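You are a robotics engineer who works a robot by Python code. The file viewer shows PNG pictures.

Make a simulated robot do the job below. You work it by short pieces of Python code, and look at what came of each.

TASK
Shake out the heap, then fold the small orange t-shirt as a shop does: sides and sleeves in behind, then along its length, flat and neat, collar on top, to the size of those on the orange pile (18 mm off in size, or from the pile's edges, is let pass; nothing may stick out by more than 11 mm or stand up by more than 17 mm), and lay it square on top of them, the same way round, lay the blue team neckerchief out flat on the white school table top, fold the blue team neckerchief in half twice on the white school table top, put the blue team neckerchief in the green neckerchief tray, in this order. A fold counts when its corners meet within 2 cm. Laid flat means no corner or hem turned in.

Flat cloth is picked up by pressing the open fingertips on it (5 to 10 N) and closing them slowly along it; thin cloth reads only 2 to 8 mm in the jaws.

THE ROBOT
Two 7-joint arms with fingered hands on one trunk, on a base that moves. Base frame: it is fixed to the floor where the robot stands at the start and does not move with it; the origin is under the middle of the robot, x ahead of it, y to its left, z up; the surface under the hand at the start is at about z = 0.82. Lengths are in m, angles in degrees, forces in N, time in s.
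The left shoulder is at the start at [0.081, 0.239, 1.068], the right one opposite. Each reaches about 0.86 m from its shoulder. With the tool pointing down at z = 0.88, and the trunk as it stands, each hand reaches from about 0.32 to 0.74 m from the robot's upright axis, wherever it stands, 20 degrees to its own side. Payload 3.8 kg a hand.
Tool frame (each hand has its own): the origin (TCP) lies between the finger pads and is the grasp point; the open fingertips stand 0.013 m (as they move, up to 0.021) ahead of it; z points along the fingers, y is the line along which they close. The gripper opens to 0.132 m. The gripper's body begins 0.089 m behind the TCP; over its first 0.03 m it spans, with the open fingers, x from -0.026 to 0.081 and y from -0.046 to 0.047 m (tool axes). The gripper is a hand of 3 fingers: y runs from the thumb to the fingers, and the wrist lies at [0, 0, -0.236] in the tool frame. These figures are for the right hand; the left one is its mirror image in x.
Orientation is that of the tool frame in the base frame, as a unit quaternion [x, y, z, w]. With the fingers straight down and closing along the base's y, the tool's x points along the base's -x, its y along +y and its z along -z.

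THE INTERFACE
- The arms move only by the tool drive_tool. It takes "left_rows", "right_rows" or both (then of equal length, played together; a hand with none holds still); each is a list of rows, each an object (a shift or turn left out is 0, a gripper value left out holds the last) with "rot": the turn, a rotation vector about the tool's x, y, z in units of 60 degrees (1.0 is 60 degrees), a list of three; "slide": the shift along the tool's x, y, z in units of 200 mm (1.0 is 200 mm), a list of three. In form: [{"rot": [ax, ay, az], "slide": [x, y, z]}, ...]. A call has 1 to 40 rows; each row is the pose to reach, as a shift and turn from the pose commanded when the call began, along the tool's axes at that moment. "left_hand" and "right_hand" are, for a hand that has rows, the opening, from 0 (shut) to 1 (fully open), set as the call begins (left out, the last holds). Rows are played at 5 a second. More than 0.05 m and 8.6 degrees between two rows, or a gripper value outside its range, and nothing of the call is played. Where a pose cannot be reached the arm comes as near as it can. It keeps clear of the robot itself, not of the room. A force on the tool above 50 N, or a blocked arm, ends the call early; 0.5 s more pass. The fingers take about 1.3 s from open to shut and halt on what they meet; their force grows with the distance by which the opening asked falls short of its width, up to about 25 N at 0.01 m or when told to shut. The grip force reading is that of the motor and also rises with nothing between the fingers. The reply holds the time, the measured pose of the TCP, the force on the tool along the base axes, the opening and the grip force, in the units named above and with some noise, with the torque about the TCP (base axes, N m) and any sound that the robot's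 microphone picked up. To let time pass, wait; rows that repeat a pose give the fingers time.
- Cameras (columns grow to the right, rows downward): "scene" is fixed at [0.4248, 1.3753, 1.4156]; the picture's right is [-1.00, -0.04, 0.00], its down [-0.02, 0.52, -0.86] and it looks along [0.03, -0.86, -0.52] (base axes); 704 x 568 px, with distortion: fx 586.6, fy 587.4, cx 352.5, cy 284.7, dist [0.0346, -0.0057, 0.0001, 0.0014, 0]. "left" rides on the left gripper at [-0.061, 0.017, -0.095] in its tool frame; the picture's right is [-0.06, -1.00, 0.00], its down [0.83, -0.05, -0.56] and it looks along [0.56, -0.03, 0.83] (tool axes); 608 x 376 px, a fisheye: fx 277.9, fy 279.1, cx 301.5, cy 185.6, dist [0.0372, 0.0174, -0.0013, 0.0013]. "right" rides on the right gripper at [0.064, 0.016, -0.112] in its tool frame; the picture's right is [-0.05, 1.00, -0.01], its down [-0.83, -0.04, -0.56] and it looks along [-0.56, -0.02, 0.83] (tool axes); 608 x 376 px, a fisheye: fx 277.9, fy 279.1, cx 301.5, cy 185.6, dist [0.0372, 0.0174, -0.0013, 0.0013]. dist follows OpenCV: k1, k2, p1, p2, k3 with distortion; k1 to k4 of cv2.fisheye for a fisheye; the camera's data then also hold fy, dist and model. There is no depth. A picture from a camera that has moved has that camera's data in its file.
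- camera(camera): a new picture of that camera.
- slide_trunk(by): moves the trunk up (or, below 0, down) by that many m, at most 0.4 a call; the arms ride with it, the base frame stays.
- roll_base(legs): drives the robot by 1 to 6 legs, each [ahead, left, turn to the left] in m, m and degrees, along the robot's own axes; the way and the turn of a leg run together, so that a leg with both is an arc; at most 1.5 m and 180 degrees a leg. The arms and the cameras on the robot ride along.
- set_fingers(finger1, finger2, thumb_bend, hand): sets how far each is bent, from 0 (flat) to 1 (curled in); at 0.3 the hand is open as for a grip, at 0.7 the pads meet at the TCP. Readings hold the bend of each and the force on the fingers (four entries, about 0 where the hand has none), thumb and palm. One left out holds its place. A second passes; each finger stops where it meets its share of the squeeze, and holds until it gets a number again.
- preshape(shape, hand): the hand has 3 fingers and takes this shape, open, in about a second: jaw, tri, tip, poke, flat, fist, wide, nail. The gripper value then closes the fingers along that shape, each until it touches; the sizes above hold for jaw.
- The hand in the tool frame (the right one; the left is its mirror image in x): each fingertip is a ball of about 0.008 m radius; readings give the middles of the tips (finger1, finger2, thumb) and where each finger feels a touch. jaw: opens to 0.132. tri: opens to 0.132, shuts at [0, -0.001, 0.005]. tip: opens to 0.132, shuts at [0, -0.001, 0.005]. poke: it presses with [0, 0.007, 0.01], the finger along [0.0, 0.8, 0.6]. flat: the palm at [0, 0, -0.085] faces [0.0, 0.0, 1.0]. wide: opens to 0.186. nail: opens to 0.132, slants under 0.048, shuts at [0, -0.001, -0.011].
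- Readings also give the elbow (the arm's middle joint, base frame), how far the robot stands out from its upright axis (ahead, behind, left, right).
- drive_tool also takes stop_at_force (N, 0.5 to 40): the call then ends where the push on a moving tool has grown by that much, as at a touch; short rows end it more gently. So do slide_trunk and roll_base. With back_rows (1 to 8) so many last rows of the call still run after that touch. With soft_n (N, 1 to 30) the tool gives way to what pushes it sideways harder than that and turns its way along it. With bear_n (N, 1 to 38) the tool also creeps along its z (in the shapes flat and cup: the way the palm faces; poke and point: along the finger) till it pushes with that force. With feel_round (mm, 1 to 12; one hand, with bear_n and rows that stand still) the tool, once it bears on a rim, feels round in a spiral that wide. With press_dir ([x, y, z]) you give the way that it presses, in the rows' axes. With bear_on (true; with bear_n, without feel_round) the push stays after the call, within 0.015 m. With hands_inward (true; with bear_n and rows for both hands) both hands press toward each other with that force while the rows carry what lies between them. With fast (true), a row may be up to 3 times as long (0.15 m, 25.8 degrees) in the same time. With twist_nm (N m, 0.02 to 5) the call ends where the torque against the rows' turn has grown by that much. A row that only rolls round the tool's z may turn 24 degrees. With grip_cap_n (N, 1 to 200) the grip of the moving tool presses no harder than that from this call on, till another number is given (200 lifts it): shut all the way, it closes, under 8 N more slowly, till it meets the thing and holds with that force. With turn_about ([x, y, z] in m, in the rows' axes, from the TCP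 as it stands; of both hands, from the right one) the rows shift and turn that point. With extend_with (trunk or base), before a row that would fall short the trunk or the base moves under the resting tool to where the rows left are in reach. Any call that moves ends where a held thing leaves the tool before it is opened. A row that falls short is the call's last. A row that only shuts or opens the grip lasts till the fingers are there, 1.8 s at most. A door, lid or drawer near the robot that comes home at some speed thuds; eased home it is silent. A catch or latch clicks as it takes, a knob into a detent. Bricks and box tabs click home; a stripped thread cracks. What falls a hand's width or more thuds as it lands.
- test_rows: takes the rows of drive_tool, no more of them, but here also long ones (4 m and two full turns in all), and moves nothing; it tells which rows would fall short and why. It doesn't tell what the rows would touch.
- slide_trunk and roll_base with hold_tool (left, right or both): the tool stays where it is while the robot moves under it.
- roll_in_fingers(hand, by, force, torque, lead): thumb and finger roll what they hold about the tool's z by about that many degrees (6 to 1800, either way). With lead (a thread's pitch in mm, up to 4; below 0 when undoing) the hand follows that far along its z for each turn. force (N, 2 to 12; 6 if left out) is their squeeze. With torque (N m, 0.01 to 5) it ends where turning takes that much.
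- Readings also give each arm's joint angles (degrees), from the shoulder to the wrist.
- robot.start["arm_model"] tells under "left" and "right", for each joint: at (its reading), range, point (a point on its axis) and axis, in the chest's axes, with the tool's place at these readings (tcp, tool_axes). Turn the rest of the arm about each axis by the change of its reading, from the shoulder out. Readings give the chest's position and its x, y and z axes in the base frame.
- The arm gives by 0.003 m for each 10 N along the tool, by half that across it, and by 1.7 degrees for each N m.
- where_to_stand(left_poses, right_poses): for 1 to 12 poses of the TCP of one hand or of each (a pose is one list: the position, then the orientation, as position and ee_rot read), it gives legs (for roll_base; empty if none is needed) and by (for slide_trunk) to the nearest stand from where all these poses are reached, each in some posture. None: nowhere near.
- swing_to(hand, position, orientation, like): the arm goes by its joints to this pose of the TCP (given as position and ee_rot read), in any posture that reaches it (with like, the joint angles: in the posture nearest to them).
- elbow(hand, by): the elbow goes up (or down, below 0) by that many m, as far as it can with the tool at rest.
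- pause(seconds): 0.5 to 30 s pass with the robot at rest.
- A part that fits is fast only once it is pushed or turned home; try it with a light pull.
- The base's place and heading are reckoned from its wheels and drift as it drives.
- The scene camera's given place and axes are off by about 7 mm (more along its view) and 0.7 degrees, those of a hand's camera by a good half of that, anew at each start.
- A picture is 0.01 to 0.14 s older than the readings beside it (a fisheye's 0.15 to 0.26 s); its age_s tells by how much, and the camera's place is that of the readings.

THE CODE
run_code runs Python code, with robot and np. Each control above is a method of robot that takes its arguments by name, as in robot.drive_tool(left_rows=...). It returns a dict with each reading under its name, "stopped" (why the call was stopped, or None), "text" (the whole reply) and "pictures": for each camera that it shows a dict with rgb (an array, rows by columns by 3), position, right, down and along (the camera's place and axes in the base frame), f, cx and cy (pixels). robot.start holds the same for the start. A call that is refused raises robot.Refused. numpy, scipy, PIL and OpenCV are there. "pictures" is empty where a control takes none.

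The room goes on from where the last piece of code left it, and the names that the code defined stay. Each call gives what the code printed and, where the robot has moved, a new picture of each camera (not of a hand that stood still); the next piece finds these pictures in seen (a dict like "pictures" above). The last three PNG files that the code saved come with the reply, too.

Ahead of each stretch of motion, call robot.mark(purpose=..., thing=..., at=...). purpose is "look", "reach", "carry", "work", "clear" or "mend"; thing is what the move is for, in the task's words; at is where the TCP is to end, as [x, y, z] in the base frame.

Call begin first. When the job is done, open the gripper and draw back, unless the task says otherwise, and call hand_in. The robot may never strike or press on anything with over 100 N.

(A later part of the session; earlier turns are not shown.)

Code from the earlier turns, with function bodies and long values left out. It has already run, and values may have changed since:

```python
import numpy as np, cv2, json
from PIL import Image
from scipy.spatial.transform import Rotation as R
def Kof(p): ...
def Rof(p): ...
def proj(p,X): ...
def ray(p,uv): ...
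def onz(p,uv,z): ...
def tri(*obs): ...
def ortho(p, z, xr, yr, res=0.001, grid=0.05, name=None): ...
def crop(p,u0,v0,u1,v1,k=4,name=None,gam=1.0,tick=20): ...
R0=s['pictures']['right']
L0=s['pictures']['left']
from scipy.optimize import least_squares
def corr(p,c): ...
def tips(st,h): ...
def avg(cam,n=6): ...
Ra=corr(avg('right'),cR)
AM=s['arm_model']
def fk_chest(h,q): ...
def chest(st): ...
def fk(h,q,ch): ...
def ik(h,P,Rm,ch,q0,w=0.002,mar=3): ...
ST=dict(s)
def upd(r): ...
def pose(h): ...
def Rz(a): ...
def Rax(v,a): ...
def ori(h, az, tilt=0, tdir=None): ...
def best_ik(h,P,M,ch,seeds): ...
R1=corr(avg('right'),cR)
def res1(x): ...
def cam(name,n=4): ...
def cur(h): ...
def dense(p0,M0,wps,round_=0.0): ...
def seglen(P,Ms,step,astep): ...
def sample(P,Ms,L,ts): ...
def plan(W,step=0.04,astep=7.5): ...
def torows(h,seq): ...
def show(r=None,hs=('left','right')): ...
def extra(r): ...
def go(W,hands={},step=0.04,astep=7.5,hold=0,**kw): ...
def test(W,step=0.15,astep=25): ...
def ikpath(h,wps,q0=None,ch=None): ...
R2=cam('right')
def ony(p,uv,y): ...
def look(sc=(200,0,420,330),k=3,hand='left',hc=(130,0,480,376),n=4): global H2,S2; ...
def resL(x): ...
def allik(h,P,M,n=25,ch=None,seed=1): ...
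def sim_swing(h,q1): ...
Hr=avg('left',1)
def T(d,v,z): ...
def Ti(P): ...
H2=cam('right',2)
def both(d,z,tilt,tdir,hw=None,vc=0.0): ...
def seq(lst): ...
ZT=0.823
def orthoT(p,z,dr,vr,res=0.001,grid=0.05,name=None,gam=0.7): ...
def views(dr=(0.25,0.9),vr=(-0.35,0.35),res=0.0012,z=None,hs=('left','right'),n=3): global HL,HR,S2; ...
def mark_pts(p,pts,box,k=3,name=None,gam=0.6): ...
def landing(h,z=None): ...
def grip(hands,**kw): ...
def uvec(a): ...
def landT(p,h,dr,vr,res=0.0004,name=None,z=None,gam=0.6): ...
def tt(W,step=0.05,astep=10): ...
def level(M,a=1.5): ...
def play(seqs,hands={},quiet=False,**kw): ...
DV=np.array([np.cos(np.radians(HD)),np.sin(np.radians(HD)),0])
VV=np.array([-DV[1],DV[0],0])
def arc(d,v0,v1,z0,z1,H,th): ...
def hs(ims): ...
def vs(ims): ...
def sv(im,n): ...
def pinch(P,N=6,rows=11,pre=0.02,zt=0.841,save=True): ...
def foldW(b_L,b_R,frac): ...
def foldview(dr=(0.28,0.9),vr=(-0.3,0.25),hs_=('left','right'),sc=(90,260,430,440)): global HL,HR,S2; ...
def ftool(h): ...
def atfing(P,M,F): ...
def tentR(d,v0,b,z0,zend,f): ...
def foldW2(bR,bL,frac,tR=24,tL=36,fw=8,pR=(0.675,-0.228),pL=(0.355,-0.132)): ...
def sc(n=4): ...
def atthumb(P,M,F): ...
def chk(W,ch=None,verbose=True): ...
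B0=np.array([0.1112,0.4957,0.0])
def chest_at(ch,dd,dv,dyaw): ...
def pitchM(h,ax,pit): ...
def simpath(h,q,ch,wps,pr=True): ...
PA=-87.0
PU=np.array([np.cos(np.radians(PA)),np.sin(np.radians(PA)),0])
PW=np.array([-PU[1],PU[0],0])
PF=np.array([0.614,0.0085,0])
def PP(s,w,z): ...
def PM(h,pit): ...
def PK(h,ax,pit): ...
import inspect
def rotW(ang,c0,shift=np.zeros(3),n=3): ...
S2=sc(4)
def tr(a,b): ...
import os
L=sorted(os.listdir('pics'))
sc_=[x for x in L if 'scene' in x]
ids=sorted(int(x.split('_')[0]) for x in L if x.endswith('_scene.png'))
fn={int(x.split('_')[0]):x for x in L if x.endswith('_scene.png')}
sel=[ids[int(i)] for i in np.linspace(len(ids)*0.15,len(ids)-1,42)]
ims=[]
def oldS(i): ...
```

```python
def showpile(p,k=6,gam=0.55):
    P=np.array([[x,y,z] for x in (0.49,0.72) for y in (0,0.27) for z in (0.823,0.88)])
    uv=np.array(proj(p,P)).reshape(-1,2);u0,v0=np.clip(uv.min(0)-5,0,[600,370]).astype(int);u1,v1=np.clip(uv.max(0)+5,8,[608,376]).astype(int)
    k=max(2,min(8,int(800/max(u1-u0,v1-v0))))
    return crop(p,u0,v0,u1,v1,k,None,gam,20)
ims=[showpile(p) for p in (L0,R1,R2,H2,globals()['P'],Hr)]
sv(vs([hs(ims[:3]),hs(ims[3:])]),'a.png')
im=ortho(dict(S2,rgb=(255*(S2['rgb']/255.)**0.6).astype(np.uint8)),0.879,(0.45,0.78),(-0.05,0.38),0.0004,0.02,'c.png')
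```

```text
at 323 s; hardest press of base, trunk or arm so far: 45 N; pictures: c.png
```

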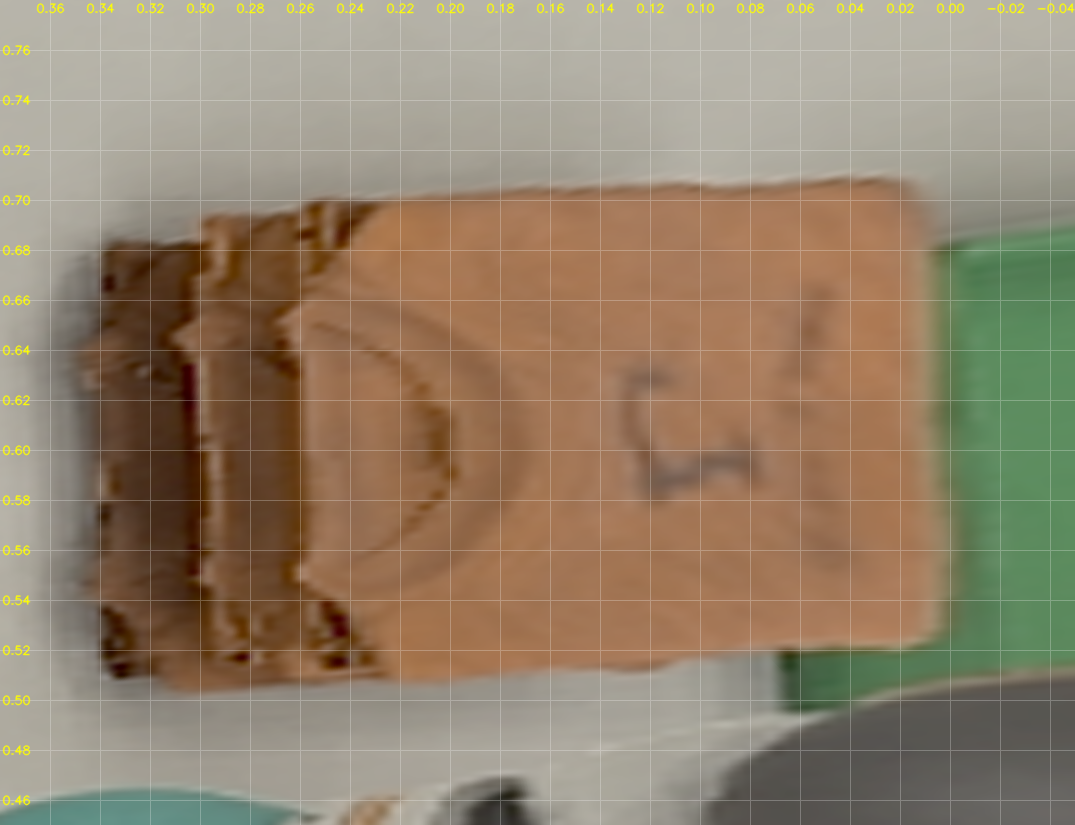

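```python
sv(vs([hs(ims[:2]),hs(ims[2:4])]),'a.png');sv(hs(ims[4:]),'b.png');print([i.shape for i in ims])
```

```text
[(32, 788, 3), (800, 585, 3), (315, 648, 3), (64, 64, 3), (710, 505, 3), (32, 660, 3)]
at 323 s; hardest press of base, trunk or arm so far: 45 N; pictures: a.png, b.png
```

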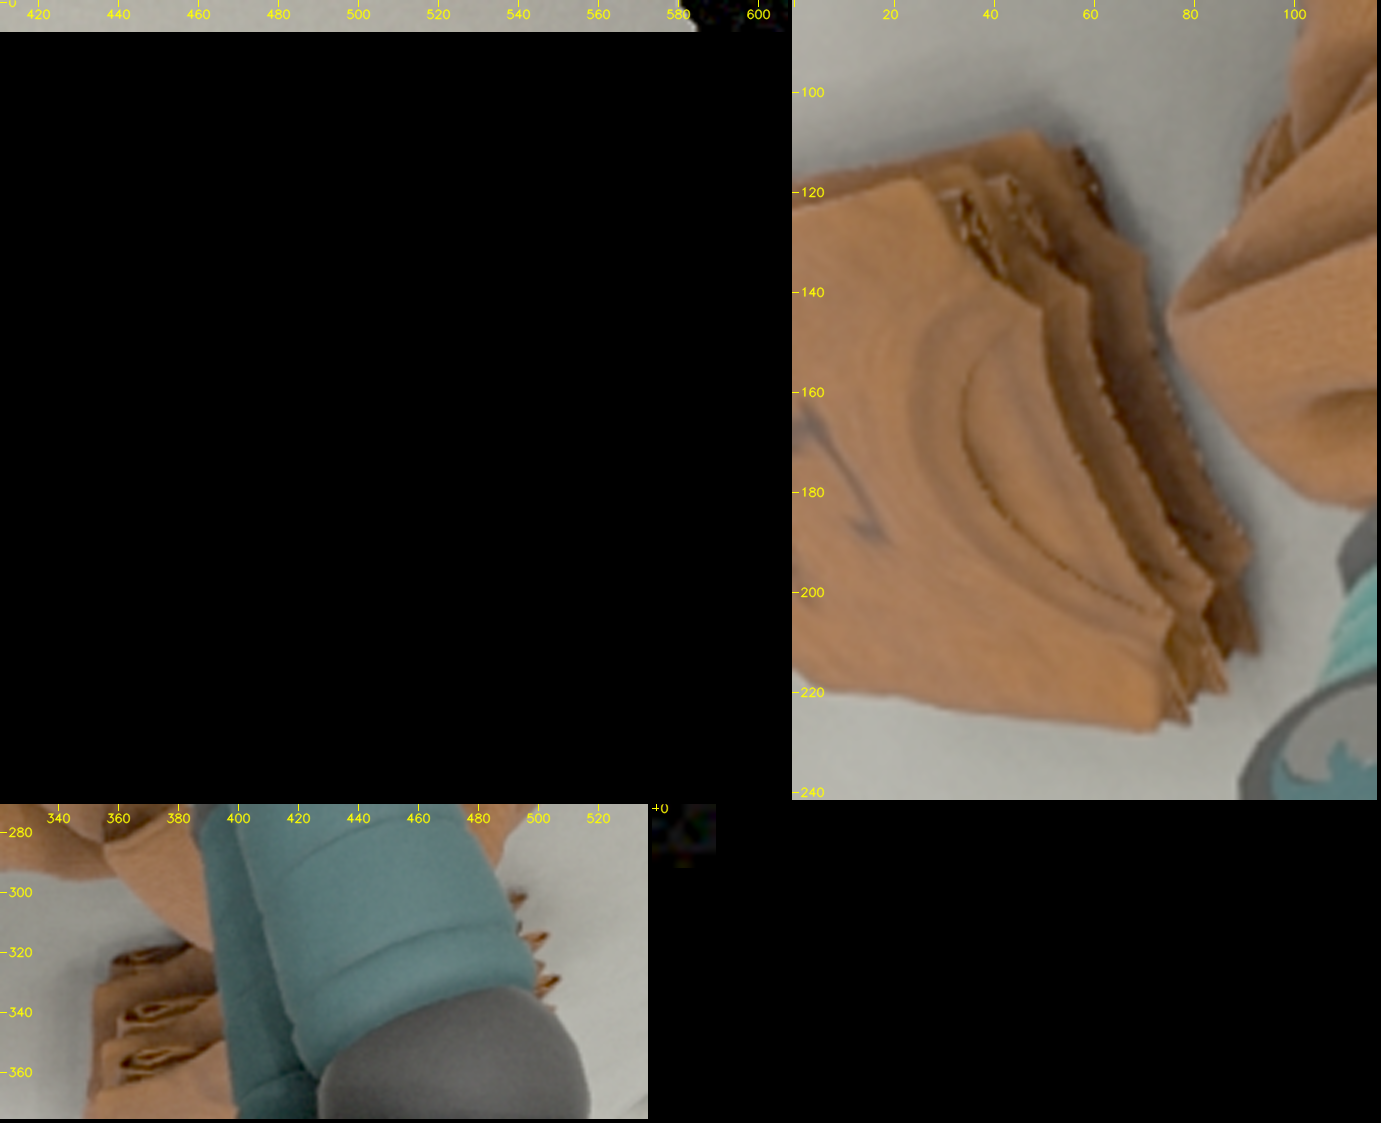

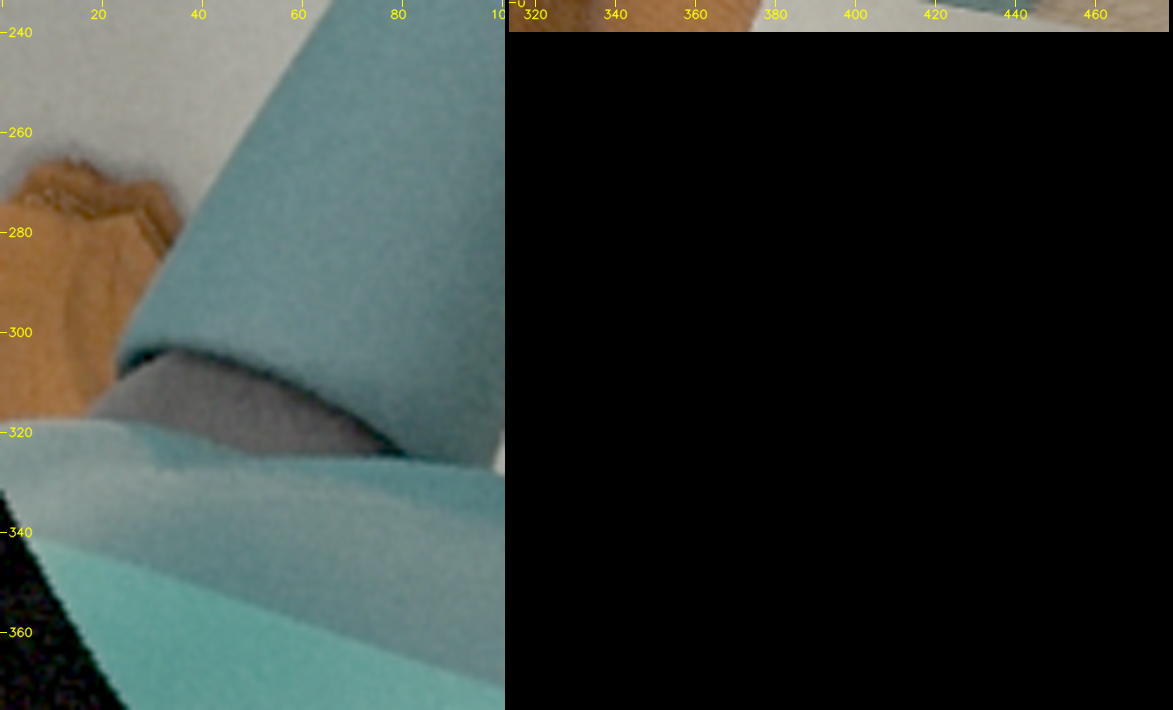

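```python
chN=chest(ST);print(Ti(chN[0]),PF,PU,PW,PA,B0)
def chest_rel(dd,dv,dyaw,ch=None):
    ch=ch or chN;b=np.array([ST['robot x, y, heading'][0],ST['robot x, y, heading'][1],0]);Rr=Rz(dyaw)
    return b+Rr@(ch[0]-b)+dd*DV+dv*VV,Rr@ch[1]
GV={'left':0.045,'right':-0.068}
for back in (0.15,0.20,0.25):
  for pit in (90,103):
    print('back',back,'pit',pit)
    for h in ('left','right'):
        c=chest_rel(-back,0,0);p,M=pose(h);p=p-back*DV+[0,0,0.04]
        wps=[(p,M),(T(0.17,GV[h],0.85),PK(h,7,45)),(T(0.19,GV[h],0.78),PK(h,7,pit)),(T(0.264,GV[h],0.785),PK(h,7,pit)),(T(0.264,GV[h],0.82),PK(h,7,pit)),(T(0.28,GV[h],0.93),PK(h,7,65)),(T(0.34,GV[h],1.10),PK(h,7,40))]
        q,w,zm,em=simpath(h,np.array(ST[h+'_joint angles'],float),c,wps,pr=(back==0.2 and pit==103));print(h,'worst margin %.0f elbow zmin %.2f err %.1f'%(w,zm,em))
```

```text
[-0.0988 -0.0098  1.0695] [0.614  0.0085 0.    ] [ 0.0523 -0.9986  0.    ] [0.9986 0.0523 0.    ] -87.0 [0.1112 0.4957 0.    ]
back 0.15 pit 90
left worst margin 3 elbow zmin 1.06 err 17.7
right worst margin 3 elbow zmin 1.03 err 12.0
back 0.15 pit 103
left worst margin 3 elbow zmin 1.05 err 34.8
right worst margin 3 elbow zmin 1.03 err 26.8
back 0.2 pit 90
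left worst margin 3 elbow zmin 1.06 err 4.2
right worst margin 3 elbow zmin 0.94 err 0.0
back 0.2 pit 103
  left [0.17  0.045 0.85 ] [ 128.   47. -105.  129. -135.   81.  121.] elb [0.05 0.3  1.16] err 0.0
  left [0.19  0.045 0.78 ] [ 121.    7. -144.  104. -161.  112.  165.] elb [0.05 0.11 1.05] err 25.2
  left [0.264 0.045 0.785] [ 117.    6. -144.   90. -161.  110.  162.] elb [0.05 0.12 1.03] err 9.8
  left [0.264 0.045 0.82 ] [ 123.    8. -144.   96. -161.  111.  163.] elb [0.05 0.12 1.06] err 8.0
  left [0.28  0.045 0.93 ] [ 156.   33. -137.  117. -144.   63.  145.] elb [0.01 0.21 1.27] err 0.0
  left [0.34  0.045 1.1  ] [ 162.   43. -122.   79.  -75.   56.   62.] elb [-0.02  0.25  1.31] err 0.0
left worst margin 3 elbow zmin 1.03 err 25.2
  right [ 0.17  -0.068  0.85 ] [104.  49. -80. 130.  38. -96. -76.] elb [ 0.05 -0.36  1.05] err 0.0
  right [ 0.19  -0.068  0.78 ] [  84.   31. -108.  101.  -45. -112.  -62.] elb [ 0.02 -0.31  0.9 ] err 0.0
  right [ 0.264 -0.068  0.785] [  87.   32. -105.   91.  -40. -101.  -57.] elb [ 0.03 -0.3   0.91] err 0.0
  right [ 0.264 -0.068  0.82 ] [  90.   35. -103.   98.  -39. -102.  -60.] elb [ 0.03 -0.32  0.94] err 0.0
  right [ 0.28  -0.068  0.93 ] [108.  51. -80. 119.  21. -89. -82.] elb [ 0.05 -0.36  1.07] err 0.0
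  right [ 0.34  -0.068  1.1  ] [ 128.   46.  -64.   80.   67.  -91. -120.] elb [ 0.05 -0.31  1.18] err 0.0
right worst margin 3 elbow zmin 0.90 err 0.0
back 0.25 pit 90
left worst margin 3 elbow zmin 1.06 err 5.6
right worst margin 14 elbow zmin 0.94 err 0.0
back 0.25 pit 103
left worst margin 3 elbow zmin 1.03 err 10.9
right worst margin 9 elbow zmin 0.92 err 0.0
at 323 s; hardest press of base, trunk or arm so far: 45 N; pictures: none, as the robot has not moved
```

```python
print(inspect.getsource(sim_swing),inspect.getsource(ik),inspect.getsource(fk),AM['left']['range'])
back=0.22;c=chest_rel(-back,0,0)
qL=np.array(ST['left_joint angles'],float);qR=np.array(ST['right_joint angles'],float)
pit=100
qLs,e,a=ik('left',T(0.17,0.06,0.80),PK('left',2,90),c,np.array([87,32,-105,100,-40,-101,-57.]));print(qLs.round(0),e,a)
for f in np.linspace(0,1,11):
    o=fk('left',qL+(qLs-qL)*f,c);print(round(f,1),Ti(o[0]).round(2),'z',(Rz(-7)@o[1][:,2]).round(2),'elb',Ti(o[2][3]).round(2),'wr',Ti(o[2][5]).round(2))
```

```text
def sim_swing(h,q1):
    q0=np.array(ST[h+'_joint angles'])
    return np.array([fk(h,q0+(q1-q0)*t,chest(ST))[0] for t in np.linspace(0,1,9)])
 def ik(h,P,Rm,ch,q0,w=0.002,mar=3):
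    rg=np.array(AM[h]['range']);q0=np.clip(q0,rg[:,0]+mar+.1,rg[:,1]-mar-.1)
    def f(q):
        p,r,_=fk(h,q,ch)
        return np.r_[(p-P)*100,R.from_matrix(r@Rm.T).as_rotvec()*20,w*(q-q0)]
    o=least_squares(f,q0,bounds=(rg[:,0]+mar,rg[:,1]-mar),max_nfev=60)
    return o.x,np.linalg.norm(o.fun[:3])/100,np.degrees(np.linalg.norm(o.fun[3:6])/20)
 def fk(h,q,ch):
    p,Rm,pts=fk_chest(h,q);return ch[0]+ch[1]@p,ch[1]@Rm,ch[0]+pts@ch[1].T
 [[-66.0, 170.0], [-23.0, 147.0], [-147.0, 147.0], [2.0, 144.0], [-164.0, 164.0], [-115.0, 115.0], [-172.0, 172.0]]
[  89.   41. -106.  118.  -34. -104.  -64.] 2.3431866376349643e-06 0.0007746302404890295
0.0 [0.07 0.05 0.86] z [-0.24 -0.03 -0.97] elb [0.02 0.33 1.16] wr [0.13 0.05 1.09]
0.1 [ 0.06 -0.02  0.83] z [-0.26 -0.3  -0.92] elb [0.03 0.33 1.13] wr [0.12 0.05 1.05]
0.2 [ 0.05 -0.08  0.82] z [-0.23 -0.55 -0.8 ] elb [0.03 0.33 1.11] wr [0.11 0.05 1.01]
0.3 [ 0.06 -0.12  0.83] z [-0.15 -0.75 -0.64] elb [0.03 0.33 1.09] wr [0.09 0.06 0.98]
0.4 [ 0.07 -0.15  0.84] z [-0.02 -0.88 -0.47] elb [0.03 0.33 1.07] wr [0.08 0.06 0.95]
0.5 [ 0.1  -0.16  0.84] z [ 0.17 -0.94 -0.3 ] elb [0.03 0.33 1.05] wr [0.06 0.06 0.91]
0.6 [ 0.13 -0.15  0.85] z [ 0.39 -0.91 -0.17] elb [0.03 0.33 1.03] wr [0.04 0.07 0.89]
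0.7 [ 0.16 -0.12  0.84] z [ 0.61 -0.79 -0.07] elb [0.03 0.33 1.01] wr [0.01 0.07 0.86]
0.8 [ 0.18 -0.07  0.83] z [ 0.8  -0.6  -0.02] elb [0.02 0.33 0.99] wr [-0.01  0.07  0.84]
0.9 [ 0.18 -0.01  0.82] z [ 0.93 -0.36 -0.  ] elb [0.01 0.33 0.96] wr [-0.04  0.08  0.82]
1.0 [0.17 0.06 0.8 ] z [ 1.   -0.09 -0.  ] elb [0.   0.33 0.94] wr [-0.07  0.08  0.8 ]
at 323 s; hardest press of base, trunk or arm so far: 45 N; pictures: none, as the robot has not moved
```

```python
W={h:[(pose(h)[0]+[0,0,0.04],pose(h)[1])] for h in ('left','right')}
robot.mark(purpose='clear',thing='small orange t-shirt',at=[float(x) for x in W['left'][0][0]])
if chk(W): r=go(W,step=0.01)
S2=sc(4);HL=cam('left',3);HR=cam('right',3)
crop(S2,295,270,475,385,7,'a.png',0.7,10)
```

```text
left ok margins [ 41.  76.  56.  42. 104.  33.  93.] q4max 102 |q6|min 82 elbow zmin 1.174 err 0.0 end [129.  53. -91. 102. -60.  82.  79.]
right ok margins [61. 69. 83. 53. 60. 13. 68.] q4max 91 |q6|min 102 elbow zmin 1.077 err 0.0 end [ 109.   46.  -64.   91.  104. -102. -104.]
  > left joints allow a turn about the tool's z of: [260.0, -130.0]
  > right joints allow a turn about the tool's z of: [310.0, -60.0]
  > hardest press of base, trunk or arm so far: 45 N
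  > stops so far: 1
  > stopped in row 4 (right hand): the held thing left the tool; the commanded pose is now the measured one
STOPPED: stopped in row 4 (right hand): the held thing left the tool; the commanded pose is now the measured one
left [0.3343 0.5723 0.8756] z [-0.24 -0.06 -0.97] y [-0.94 -0.23  0.24] w 0.11 gf 0.0 F [0.1, -0.4, -0.4] q [126.9, 51.8, -91.8, 102.3, -62.2, 79.7, 78.9]
right [0.3896 0.4677 0.8677] z [-0.25 -0.01 -0.97] y [-0.97 -0.06  0.25] w 0.0294 gf 0.1 F [-0.4, 0.6, 0.2] q [107.1, 45.5, -64.8, 91.9, 101.7, -100.4, -104.8]
at 324 s; hardest press of base, trunk or arm so far: 45 N; pictures: scene, right, left, a.png
```

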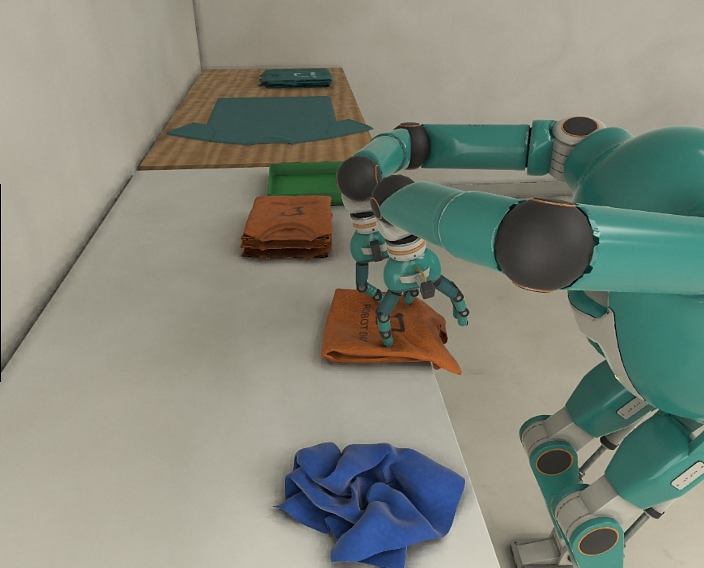

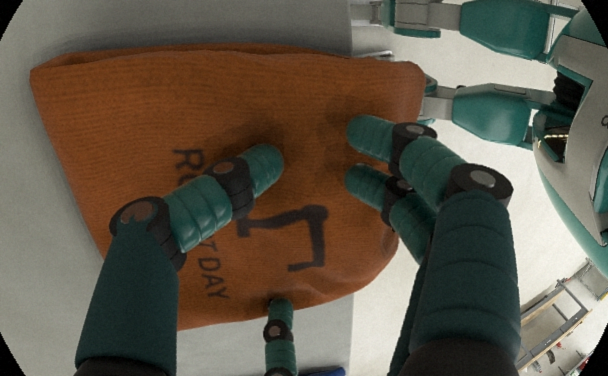

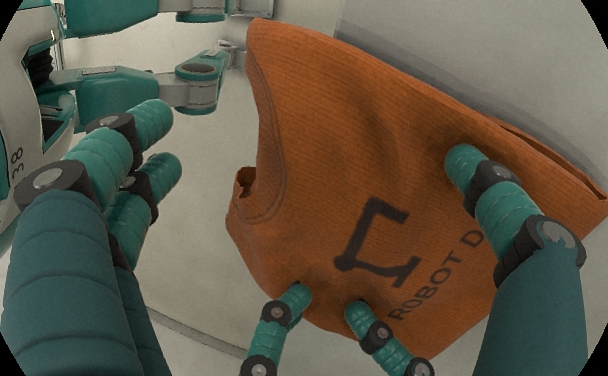

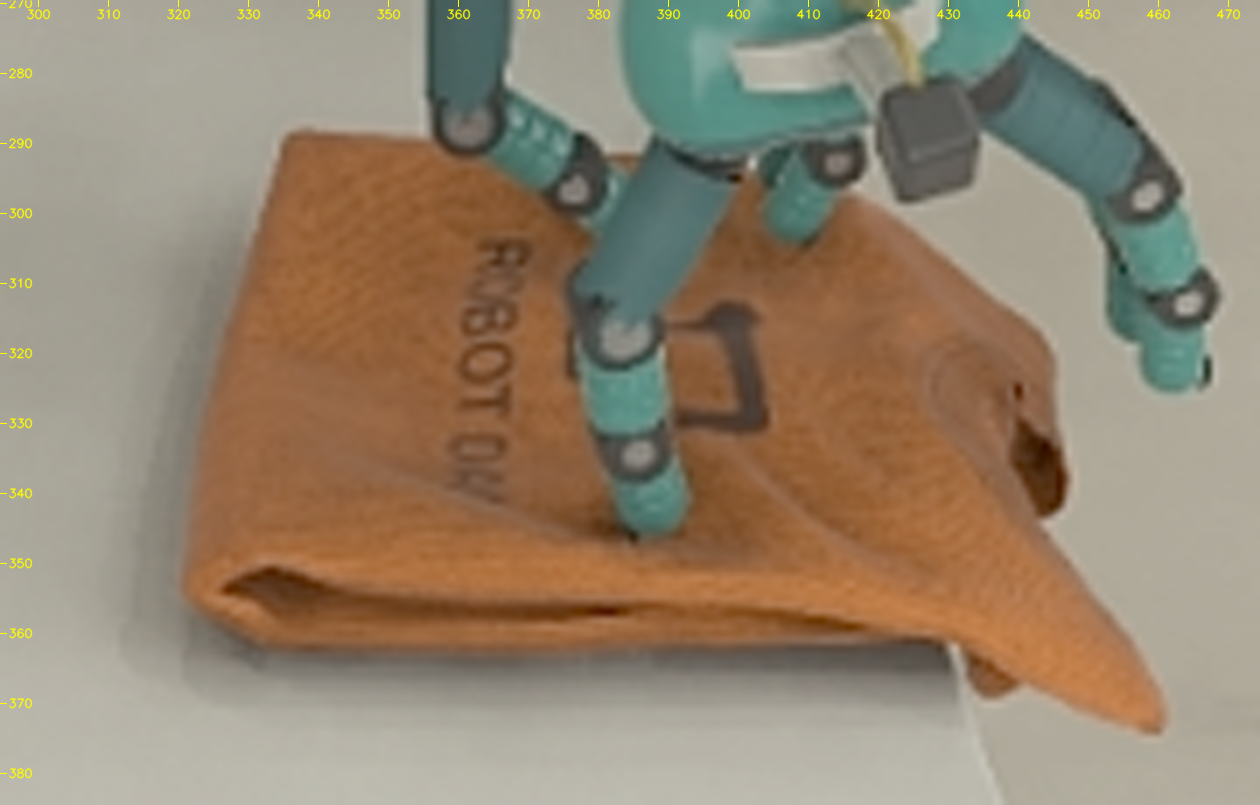

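```python
Sprev=S2;HLp,HRp=HL,HR
W={h:[(pose(h)[0]+[0,0,0.05],pose(h)[1])] for h in ('left','right')}
if chk(W): r=go(W,step=0.025)
S2=sc(4);HL=cam('left',3);HR=cam('right',3)
crop(S2,295,270,475,385,7,'a.png',0.7,10)
sv(vs([crop(HL,150,0,608,376,2,None,0.6,20),crop(HR,0,0,480,376,2,None,0.6,20)]),'b.png')
d=np.abs(S2['rgb'][300:365,310:345].astype(int)-Sprev['rgb'][300:365,310:345]).sum(2);print(d.max(),d.mean())
```

```text
left ok margins [ 39.  75.  57.  42. 104.  30.  93.] q4max 102 |q6|min 82 elbow zmin 1.174 err 0.0 end [131.  53. -89. 101. -58.  85.  79.]
right ok margins [58. 69. 83. 53. 58. 10. 68.] q4max 91 |q6|min 102 elbow zmin 1.077 err 0.0 end [ 112.   46.  -63.   91.  106. -105. -104.]
  > left joints allow a turn about the tool's z of: [260.0, -130.0]
  > right joints allow a turn about the tool's z of: [310.0, -70.0]
  > hardest press of base, trunk or arm so far: 45 N
  > stops so far: 1
left [0.3338 0.5724 0.9257] z [-0.24 -0.06 -0.97] y [-0.94 -0.23  0.24] w 0.11 gf 0.1 F [0.7, -0.5, -0.1] q [130.9, 53.1, -89.1, 100.9, -57.9, 84.7, 78.6]
right [0.3897 0.4675 0.9181] z [-0.25 -0.01 -0.97] y [-0.97 -0.06  0.25] w 0.0294 gf 0.1 F [0.2, 0.6, -0.3] q [113.9, 47.1, -66.4, 90.7, 107.9, -101.9, -104.7]
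36 6.135824175824176
at 325 s; hardest press of base, trunk or arm so far: 45 N; pictures: scene, right, left, a.png, b.png
```

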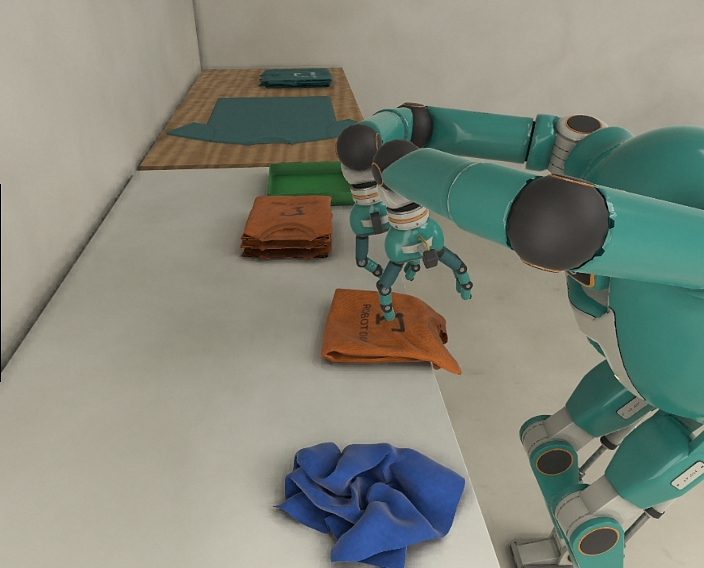

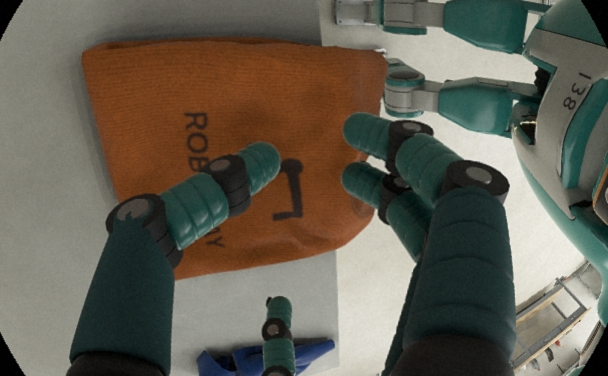

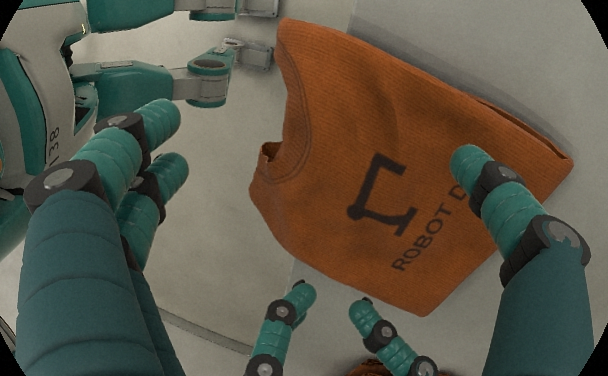

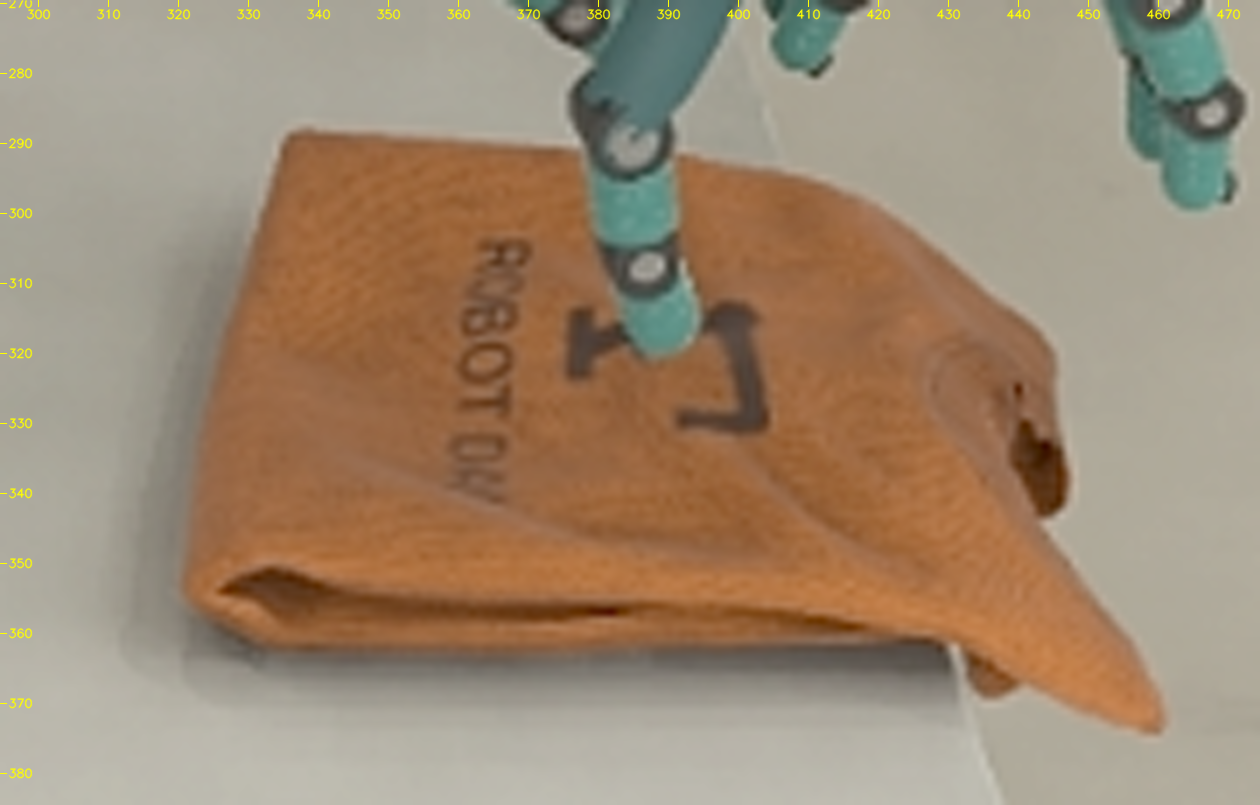

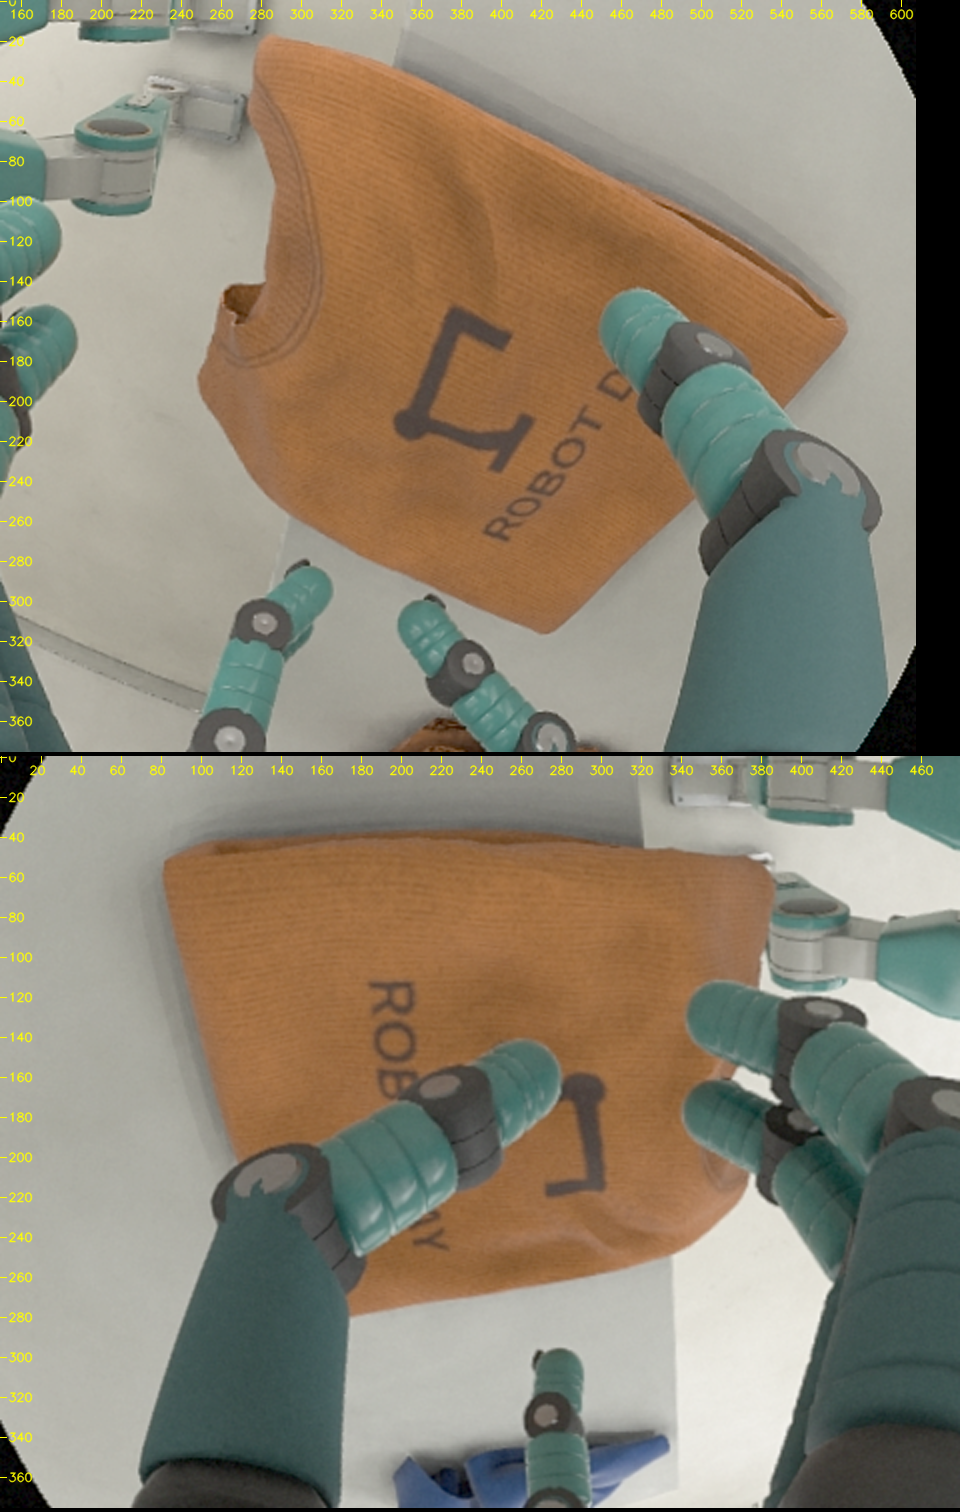

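```python
for n,obs in [('logo knob',[(HL,(354,211)),(HR,(290,167)),(S2,(399.5,315))]),('logo tip',[(HL,(402,170)),(HR,(273,216)),(S2,(391.5,329))]),('logo corner',[(HL,(377,154)),(HR,(301,216)),(S2,(404,331))]),('R letter',[(HL,(401,270)),(HR,(206,112)),(S2,(370,304))]),('Y',[(HR,(222,245)),(S2,(367,341))]),
   ('foldR',[(HL,(423,315)),(HR,(82,52)),(S2,(336,288.5))]),('foldL',[(HL,(572,163)),(S2,(321,354))]),('Ltip',[(HL,(279,22)),(S2,(460,373))]),('Rneck',[(HL,(263,143)),(S2,(446,342))]),('Rsh',[(HL,(249,190)),(HR,(385,60)),(S2,(445,320))])]:
    X,e=tri(*obs);print(n,Ti(X).round(3),e)
for p,uvs in [(HL,[(350,20),(294,262),(291,280)]),(HR,[(319,20),(321,42),(335,255),(338,330)]),(S2,[(430.5,362),(437,385),(407,292),(404,280)])]:
    print([Ti(onz(p,uv,ZT))[0].round(4).tolist() for uv in uvs])
```

```text
logo knob [ 0.316 -0.025  0.855] [0.002, 0.0008, 0.002]
logo tip [0.336 0.016 0.853] [0.0012, 0.0017, 0.0017]
logo corner [0.315 0.022 0.853] [0.0024, 0.0029, 0.0024]
R letter [ 0.365 -0.072  0.853] [0.0066, 0.0043, 0.0033]
Y [0.382 0.04  0.847] [0.0001, 0.0001]
foldR [ 0.422 -0.129  0.854] [0.0014, 0.0008, 0.0013]
foldL [0.46  0.058 0.84 ] [0.0011, 0.0011]
Ltip [0.228 0.082 0.802] [0.0025, 0.0025]
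Rneck [ 0.222 -0.034  0.783] [0.0035, 0.0035]
Rsh [ 0.216 -0.078  0.804] [0.0014, 0.0019, 0.0031]
[[0.2786, 0.0937, 0.823], [0.2787, -0.1418, 0.823], [0.2803, -0.1756, 0.823]]
[[0.2765, -0.1152, 0.823], [0.2764, -0.0996, 0.823], [0.2756, 0.1193, 0.823], [0.2739, 0.3123, 0.823]]
[[0.2798, 0.0753, 0.823], [0.2818, 0.1339, 0.823], [0.2794, -0.1518, 0.823], [0.2773, -0.2001, 0.823]]
at 325 s; hardest press of base, trunk or arm so far: 45 N; pictures: none, as the robot has not moved
```

```python
robot.mark(purpose='reach',thing='small orange t-shirt',at=[float(x) for x in T(0.264,0.045,0.82)])
r=upd(robot.roll_base(legs=[[-0.22,0,0]]));print(r['stopped'],ST['robot x, y, heading'],Ti(chest(ST)[0]))
for h in ('left','right'): print(h,Ti(pose(h)[0]).round(3),ST[h+'_joint angles'])
```

```text
None [-0.2993, 0.443, 7.4] [-0.3123 -0.0104  1.0702]
left [0.076 0.046 0.925] [130.9, 53.1, -89.1, 100.8, -58.0, 84.7, 78.6]
right [ 0.118 -0.065  0.918] [113.8, 47.1, -66.4, 90.7, 107.9, -101.9, -104.6]
at 327 s; hardest press of base, trunk or arm so far: 45 N; pictures: scene, right, left
```

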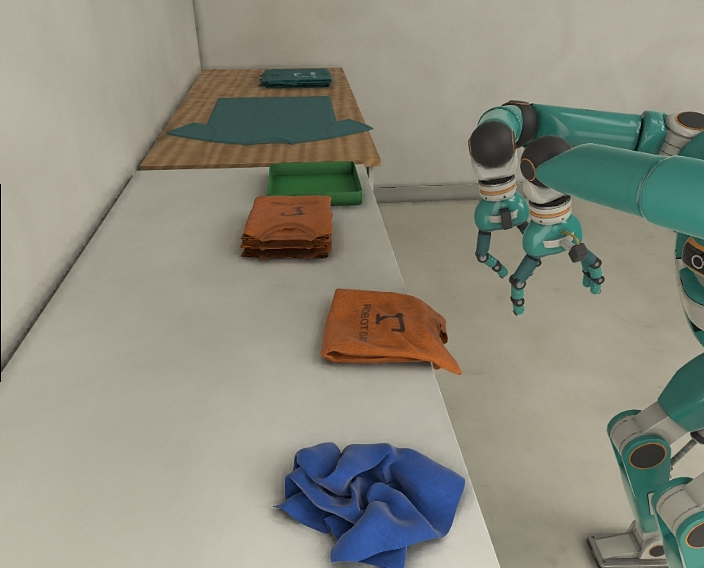

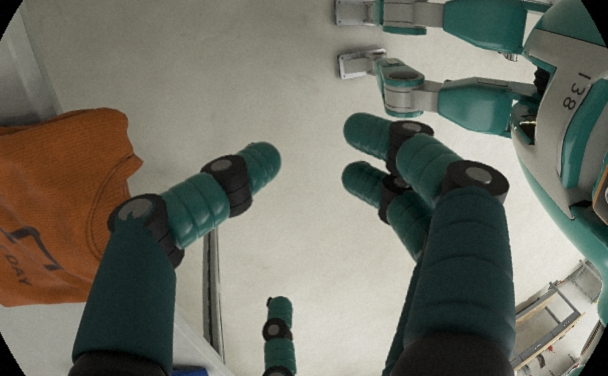

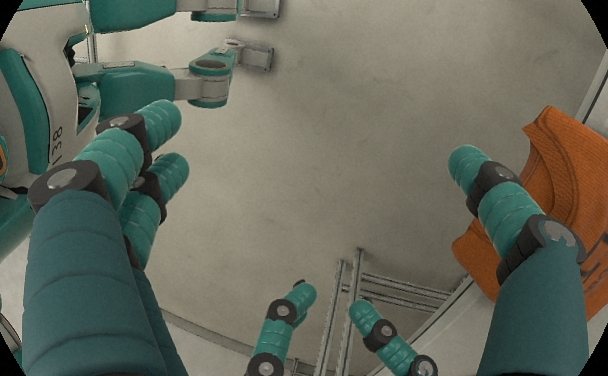

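```python
chN=chest(ST);qL=np.array(ST['left_joint angles'],float);qR=np.array(ST['right_joint angles'],float)
PIT=100
preL=(T(0.15,0.055,0.785),PK('left',2,PIT));preR=(T(0.15,-0.075,0.785),PK('right',12,PIT))
q1,e,a=ik('left',*preL,chN,np.array([87,32,-105,100,-40,-101,-57.]));print(q1.round(0),e,a)
# middle posture with a straight wrist
def fm(x):
    q=np.r_[x[:5],0,x[5]];p,M,_=fk('left',q,chN);return np.r_[(p-T(0.13,0.05,0.90))*100,0.03*(q-(qL+q1)/2)]
o=least_squares(fm,((qL+q1)/2)[[0,1,2,3,4,6]]);qm=np.r_[o.x[:5],0,o.x[5]];print(qm.round(0),Ti(fk('left',qm,chN)[0]).round(3))
def qcurve(t,tm=0.45):
    return qL*(t-tm)*(t-1)/tm+qm*t*(t-1)/(tm*(tm-1))+q1*t*(t-tm)/(1-tm)
seqL=[fk('left',qcurve(t),chN)[:2] for t in np.linspace(0,1,37)[1:]]
for t in np.linspace(0,1,11):
    o=fk('left',qcurve(t),chN);print(round(t,1),qcurve(t).round(0),Ti(o[0]).round(2),'z',(Rz(-7)@o[1][:,2]).round(2),'elb',Ti(o[2][3]).round(2),'wr',Ti(o[2][5]).round(2))
r=robot.test_rows(left_rows=torows('left',seqL));print([x for x in r['text'].split('\n') if 'fingertips at' not in x])
print(max(np.degrees(np.linalg.norm(R.from_matrix(b[1]@a[1].T).as_rotvec())) for a,b in zip(seqL[:-1],seqL[1:])))
print(tt({'left':[preL]}))
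```

```text
[  84.   35. -111.  110.  -47. -111.  -62.] 2.0066118175001712e-06 0.00018298908308032947
[ 111.   84. -100.  128.  -53.    0.    8.] [0.131 0.049 0.9  ]
0.0 [131.  53. -89. 101. -58.  85.  79.] [0.08 0.05 0.93] z [-0.24 -0.03 -0.97] elb [0.02 0.33 1.19] wr [0.13 0.05 1.15]
0.1 [127.  66. -92. 110. -57.  66.  62.] [0.08 0.06 0.9 ] z [-0.2  -0.32 -0.93] elb [-0.01  0.4   1.17] wr [0.12 0.13 1.12]
0.2 [122.  75. -94. 117. -55.  48.  46.] [0.08 0.05 0.89] z [-0.09 -0.56 -0.82] elb [-0.04  0.44  1.16] wr [0.1  0.19 1.09]
0.3 [118.  81. -97. 123. -54.  29.  30.] [0.09 0.05 0.89] z [ 0.06 -0.74 -0.67] elb [-0.06  0.47  1.15] wr [0.08 0.22 1.05]
0.4 [113.  84. -99. 127. -53.  10.  15.] [0.12 0.05 0.9 ] z [ 0.25 -0.83 -0.51] elb [-0.08  0.48  1.13] wr [0.06 0.24 1.02]
0.5 [ 109.   84. -101.  129.  -52.  -10.    1.] [0.15 0.05 0.9 ] z [ 0.44 -0.83 -0.34] elb [-0.08  0.49  1.12] wr [0.04 0.25 0.98]
0.6 [ 104.   80. -104.  129.  -51.  -29.  -13.] [0.17 0.06 0.9 ] z [ 0.63 -0.75 -0.2 ] elb [-0.07  0.48  1.1 ] wr [0.03 0.24 0.94]
0.7 [  99.   74. -106.  127.  -50.  -49.  -26.] [0.2  0.08 0.88] z [ 0.78 -0.62 -0.08] elb [-0.05  0.46  1.07] wr [0.01 0.23 0.9 ]
0.8 [  94.   64. -108.  123.  -49.  -70.  -39.] [0.21 0.09 0.85] z [ 0.89 -0.46  0.02] elb [-0.02  0.43  1.02] wr [-0.    0.19  0.85]
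0.9 [  89.   51. -109.  118.  -48.  -90.  -51.] [0.19 0.08 0.82] z [ 0.96 -0.27  0.1 ] elb [-0.    0.38  0.97] wr [-0.03  0.14  0.79]
1.0 [  84.   35. -111.  110.  -47. -111.  -62.] [0.15 0.05 0.78] z [ 0.98 -0.09  0.17] elb [-0.    0.31  0.91] wr [-0.08  0.08  0.74]
['every row is in reach']
5.509311480793306
['left hand would fall short: row 11, 12 (row 11: joint 3, 6, 7 at its end (1 is at the shoulder); short by 0.007 m and 6.0 degrees; another posture of the arm reaches the last pose; with extend_with the robot looks for a place from which the rows are in reach)']
at 327 s; hardest press of base, trunk or arm so far: 45 N; pictures: scene
```

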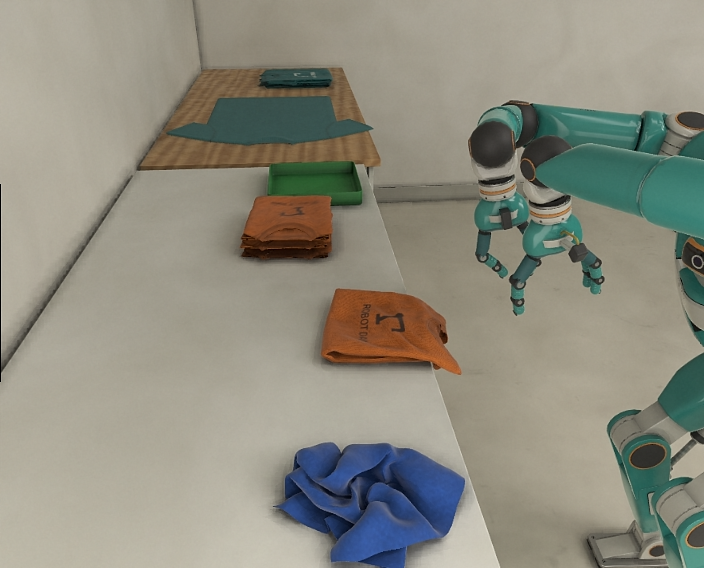

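```python
qRp,_,_,_=simpath('right',qR,chN,[pose('right'),preR],pr=True)
QG={}
for h,q,pre in (('left',q1,preL),('right',qRp,preR)):
    ax=2 if h=='left' else 12
    wps=[pre,(T(0.26,GV[h],0.78),PK(h,ax,PIT)),(T(0.26,GV[h],0.82),PK(h,ax,PIT)),(T(0.28,GV[h],0.93),PK(h,ax,65)),(T(0.32,GV[h],1.11),PK(h,ax,40))]
    QG[h],w,zm,em=simpath(h,q,chN,wps);print(w,zm,em)
b_=np.array([*ST['robot x, y, heading'][:2],0])
res_=[]
for dd in (0.30,0.36,0.42):
  for dv in (0.05,-0.03,-0.10):
    for dy in (-15,-25,-35):
        c=chest_rel(dd,dv,dy);out=[]
        for h in ('left','right'):
            s=0.0565 if h=='left' else -0.0565;ax=PA+(-5 if h=='left' else 5)
            p0,M0,_=fk(h,QG[h],c)
            wps=[(p0,M0),(PP(0.03,s,1.11),PK(h,ax,35)),(PP(0.05,s,1.06),PK(h,ax,35)),(PP(0.15,s,1.0),PK(h,ax,45)),(PP(0.19,s,0.90),PK(h,ax,60)),(PP(0.29,s,0.91),PK(h,ax,55))]
            q,w,zm,em=simpath(h,QG[h],c,wps,pr=False);out+=[round(w),round(zm,2),round(em,1),round(q[3])]
        print(dd,dv,dy,out)
```

```text
right [ 0.15  -0.075  0.785] [  84.   35. -112.  111.  -47. -112.  -62.] elb [ 0.   -0.33  0.91] err 0.0
  left [0.26  0.045 0.78 ] [  88.   34. -106.   92.  -40.  -94.  -54.] elb [0.01 0.3  0.93] err 0.0
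  left [0.26  0.045 0.82 ] [  92.   37. -105.  100.  -38.  -95.  -58.] elb [0.02 0.31 0.95] err 0.0
  left [0.28  0.045 0.93 ] [113.  53. -87. 117.  22. -79. -81.] elb [0.03 0.35 1.1 ] err 0.0
  left [0.32  0.045 1.11 ] [ 134.   49.  -72.   81.   76.  -83. -123.] elb [0.02 0.3  1.21] err 0.0
9.736654101755605 0.9164340477179003 0.0024157577691427813
  right [ 0.26  -0.068  0.78 ] [  89.   35. -107.   93.  -39.  -95.  -53.] elb [ 0.02 -0.32  0.93] err 0.0
  right [ 0.26  -0.068  0.82 ] [  92.   39. -105.  100.  -37.  -96.  -57.] elb [ 0.03 -0.33  0.95] err 0.0
  right [ 0.28  -0.068  0.93 ] [114.  55. -88. 118.  22. -79. -80.] elb [ 0.03 -0.37  1.1 ] err 0.0
  right [ 0.32  -0.068  1.11 ] [ 134.   51.  -73.   82.   76.  -83. -122.] elb [ 0.02 -0.33  1.21] err 0.0
8.648672452721812 0.9179702334933207 0.0023671955305496605
0.3 0.05 -15 [3, np.float64(1.04), np.float64(99.2), 5, 3, np.float64(1.14), np.float64(0.0), 81]
0.3 0.05 -25 [3, np.float64(1.1), np.float64(78.8), 61, 3, np.float64(1.12), np.float64(0.0), 66]
0.3 0.05 -35 [3, np.float64(1.14), np.float64(62.3), 76, 4, np.float64(1.09), np.float64(1.1), 46]
0.3 -0.03 -15 [3, np.float64(1.11), np.float64(70.2), 59, 3, np.float64(1.15), np.float64(0.0), 71]
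0.3 -0.03 -25 [3, np.float64(1.16), np.float64(56.8), 75, 3, np.float64(1.13), np.float64(0.0), 54]
0.3 -0.03 -35 [3, np.float64(1.16), np.float64(46.3), 87, 3, np.float64(1.08), np.float64(0.0), 26]
0.3 -0.1 -15 [3, np.float64(1.16), np.float64(55.6), 69, 3, np.float64(1.15), np.float64(0.0), 58]
0.3 -0.1 -25 [3, np.float64(1.17), np.float64(46.2), 82, 3, np.float64(1.11), np.float64(0.0), 34]
0.3 -0.1 -35 [3, np.float64(1.16), np.float64(38.9), 92, 3, np.float64(1.07), np.float64(14.2), 30]
0.36 0.05 -15 [3, np.float64(1.11), np.float64(82.5), 89, 3, np.float64(1.17), np.float64(0.0), 98]
0.36 0.05 -25 [3, np.float64(1.13), np.float64(65.0), 97, 3, np.float64(1.15), np.float64(0.0), 86]
0.36 0.05 -35 [3, np.float64(1.14), np.float64(50.6), 92, 3, np.float64(1.12), np.float64(0.0), 72]
0.36 -0.03 -15 [3, np.float64(1.15), np.float64(57.3), 79, 3, np.float64(1.18), np.float64(0.0), 89]
0.36 -0.03 -25 [3, np.float64(1.15), np.float64(45.7), 91, 3, np.float64(1.16), np.float64(0.0), 76]
0.36 -0.03 -35 [3, np.float64(1.15), np.float64(36.2), 102, 3, np.float64(1.14), np.float64(0.0), 62]
0.36 -0.1 -15 [3, np.float64(1.16), np.float64(44.8), 88, 3, np.float64(1.18), np.float64(0.0), 77]
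0.36 -0.1 -25 [3, np.float64(1.15), np.float64(36.4), 98, 3, np.float64(1.16), np.float64(0.0), 63]
0.36 -0.1 -35 [3, np.float64(1.14), np.float64(29.3), 107, 3, np.float64(1.13), np.float64(0.0), 47]
0.42 0.05 -15 [3, np.float64(1.12), np.float64(68.7), 95, 3, np.float64(1.19), np.float64(0.0), 112]
0.42 0.05 -25 [3, np.float64(1.13), np.float64(53.3), 103, 3, np.float64(1.18), np.float64(0.0), 101]
0.42 0.05 -35 [3, np.float64(1.14), np.float64(40.2), 110, 3, np.float64(1.16), np.float64(0.0), 91]
0.42 -0.03 -15 [3, np.float64(1.15), np.float64(46.1), 94, 3, np.float64(1.21), np.float64(0.0), 103]
0.42 -0.03 -25 [3, np.float64(1.14), np.float64(35.6), 105, 3, np.float64(1.18), np.float64(0.0), 92]
0.42 -0.03 -35 [3, np.float64(1.13), np.float64(26.5), 115, 3, np.float64(1.17), np.float64(0.0), 82]
0.42 -0.1 -15 [3, np.float64(1.15), np.float64(34.9), 103, 3, np.float64(1.2), np.float64(0.0), 92]
0.42 -0.1 -25 [3, np.float64(1.13), np.float64(26.7), 112, 3, np.float64(1.18), np.float64(0.0), 81]
0.42 -0.1 -35 [3, np.float64(1.11), np.float64(19.4), 121, 3, np.float64(1.17), np.float64(0.0), 70]
at 327 s; hardest press of base, trunk or arm so far: 45 N; pictures: none, as the robot has not moved
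```

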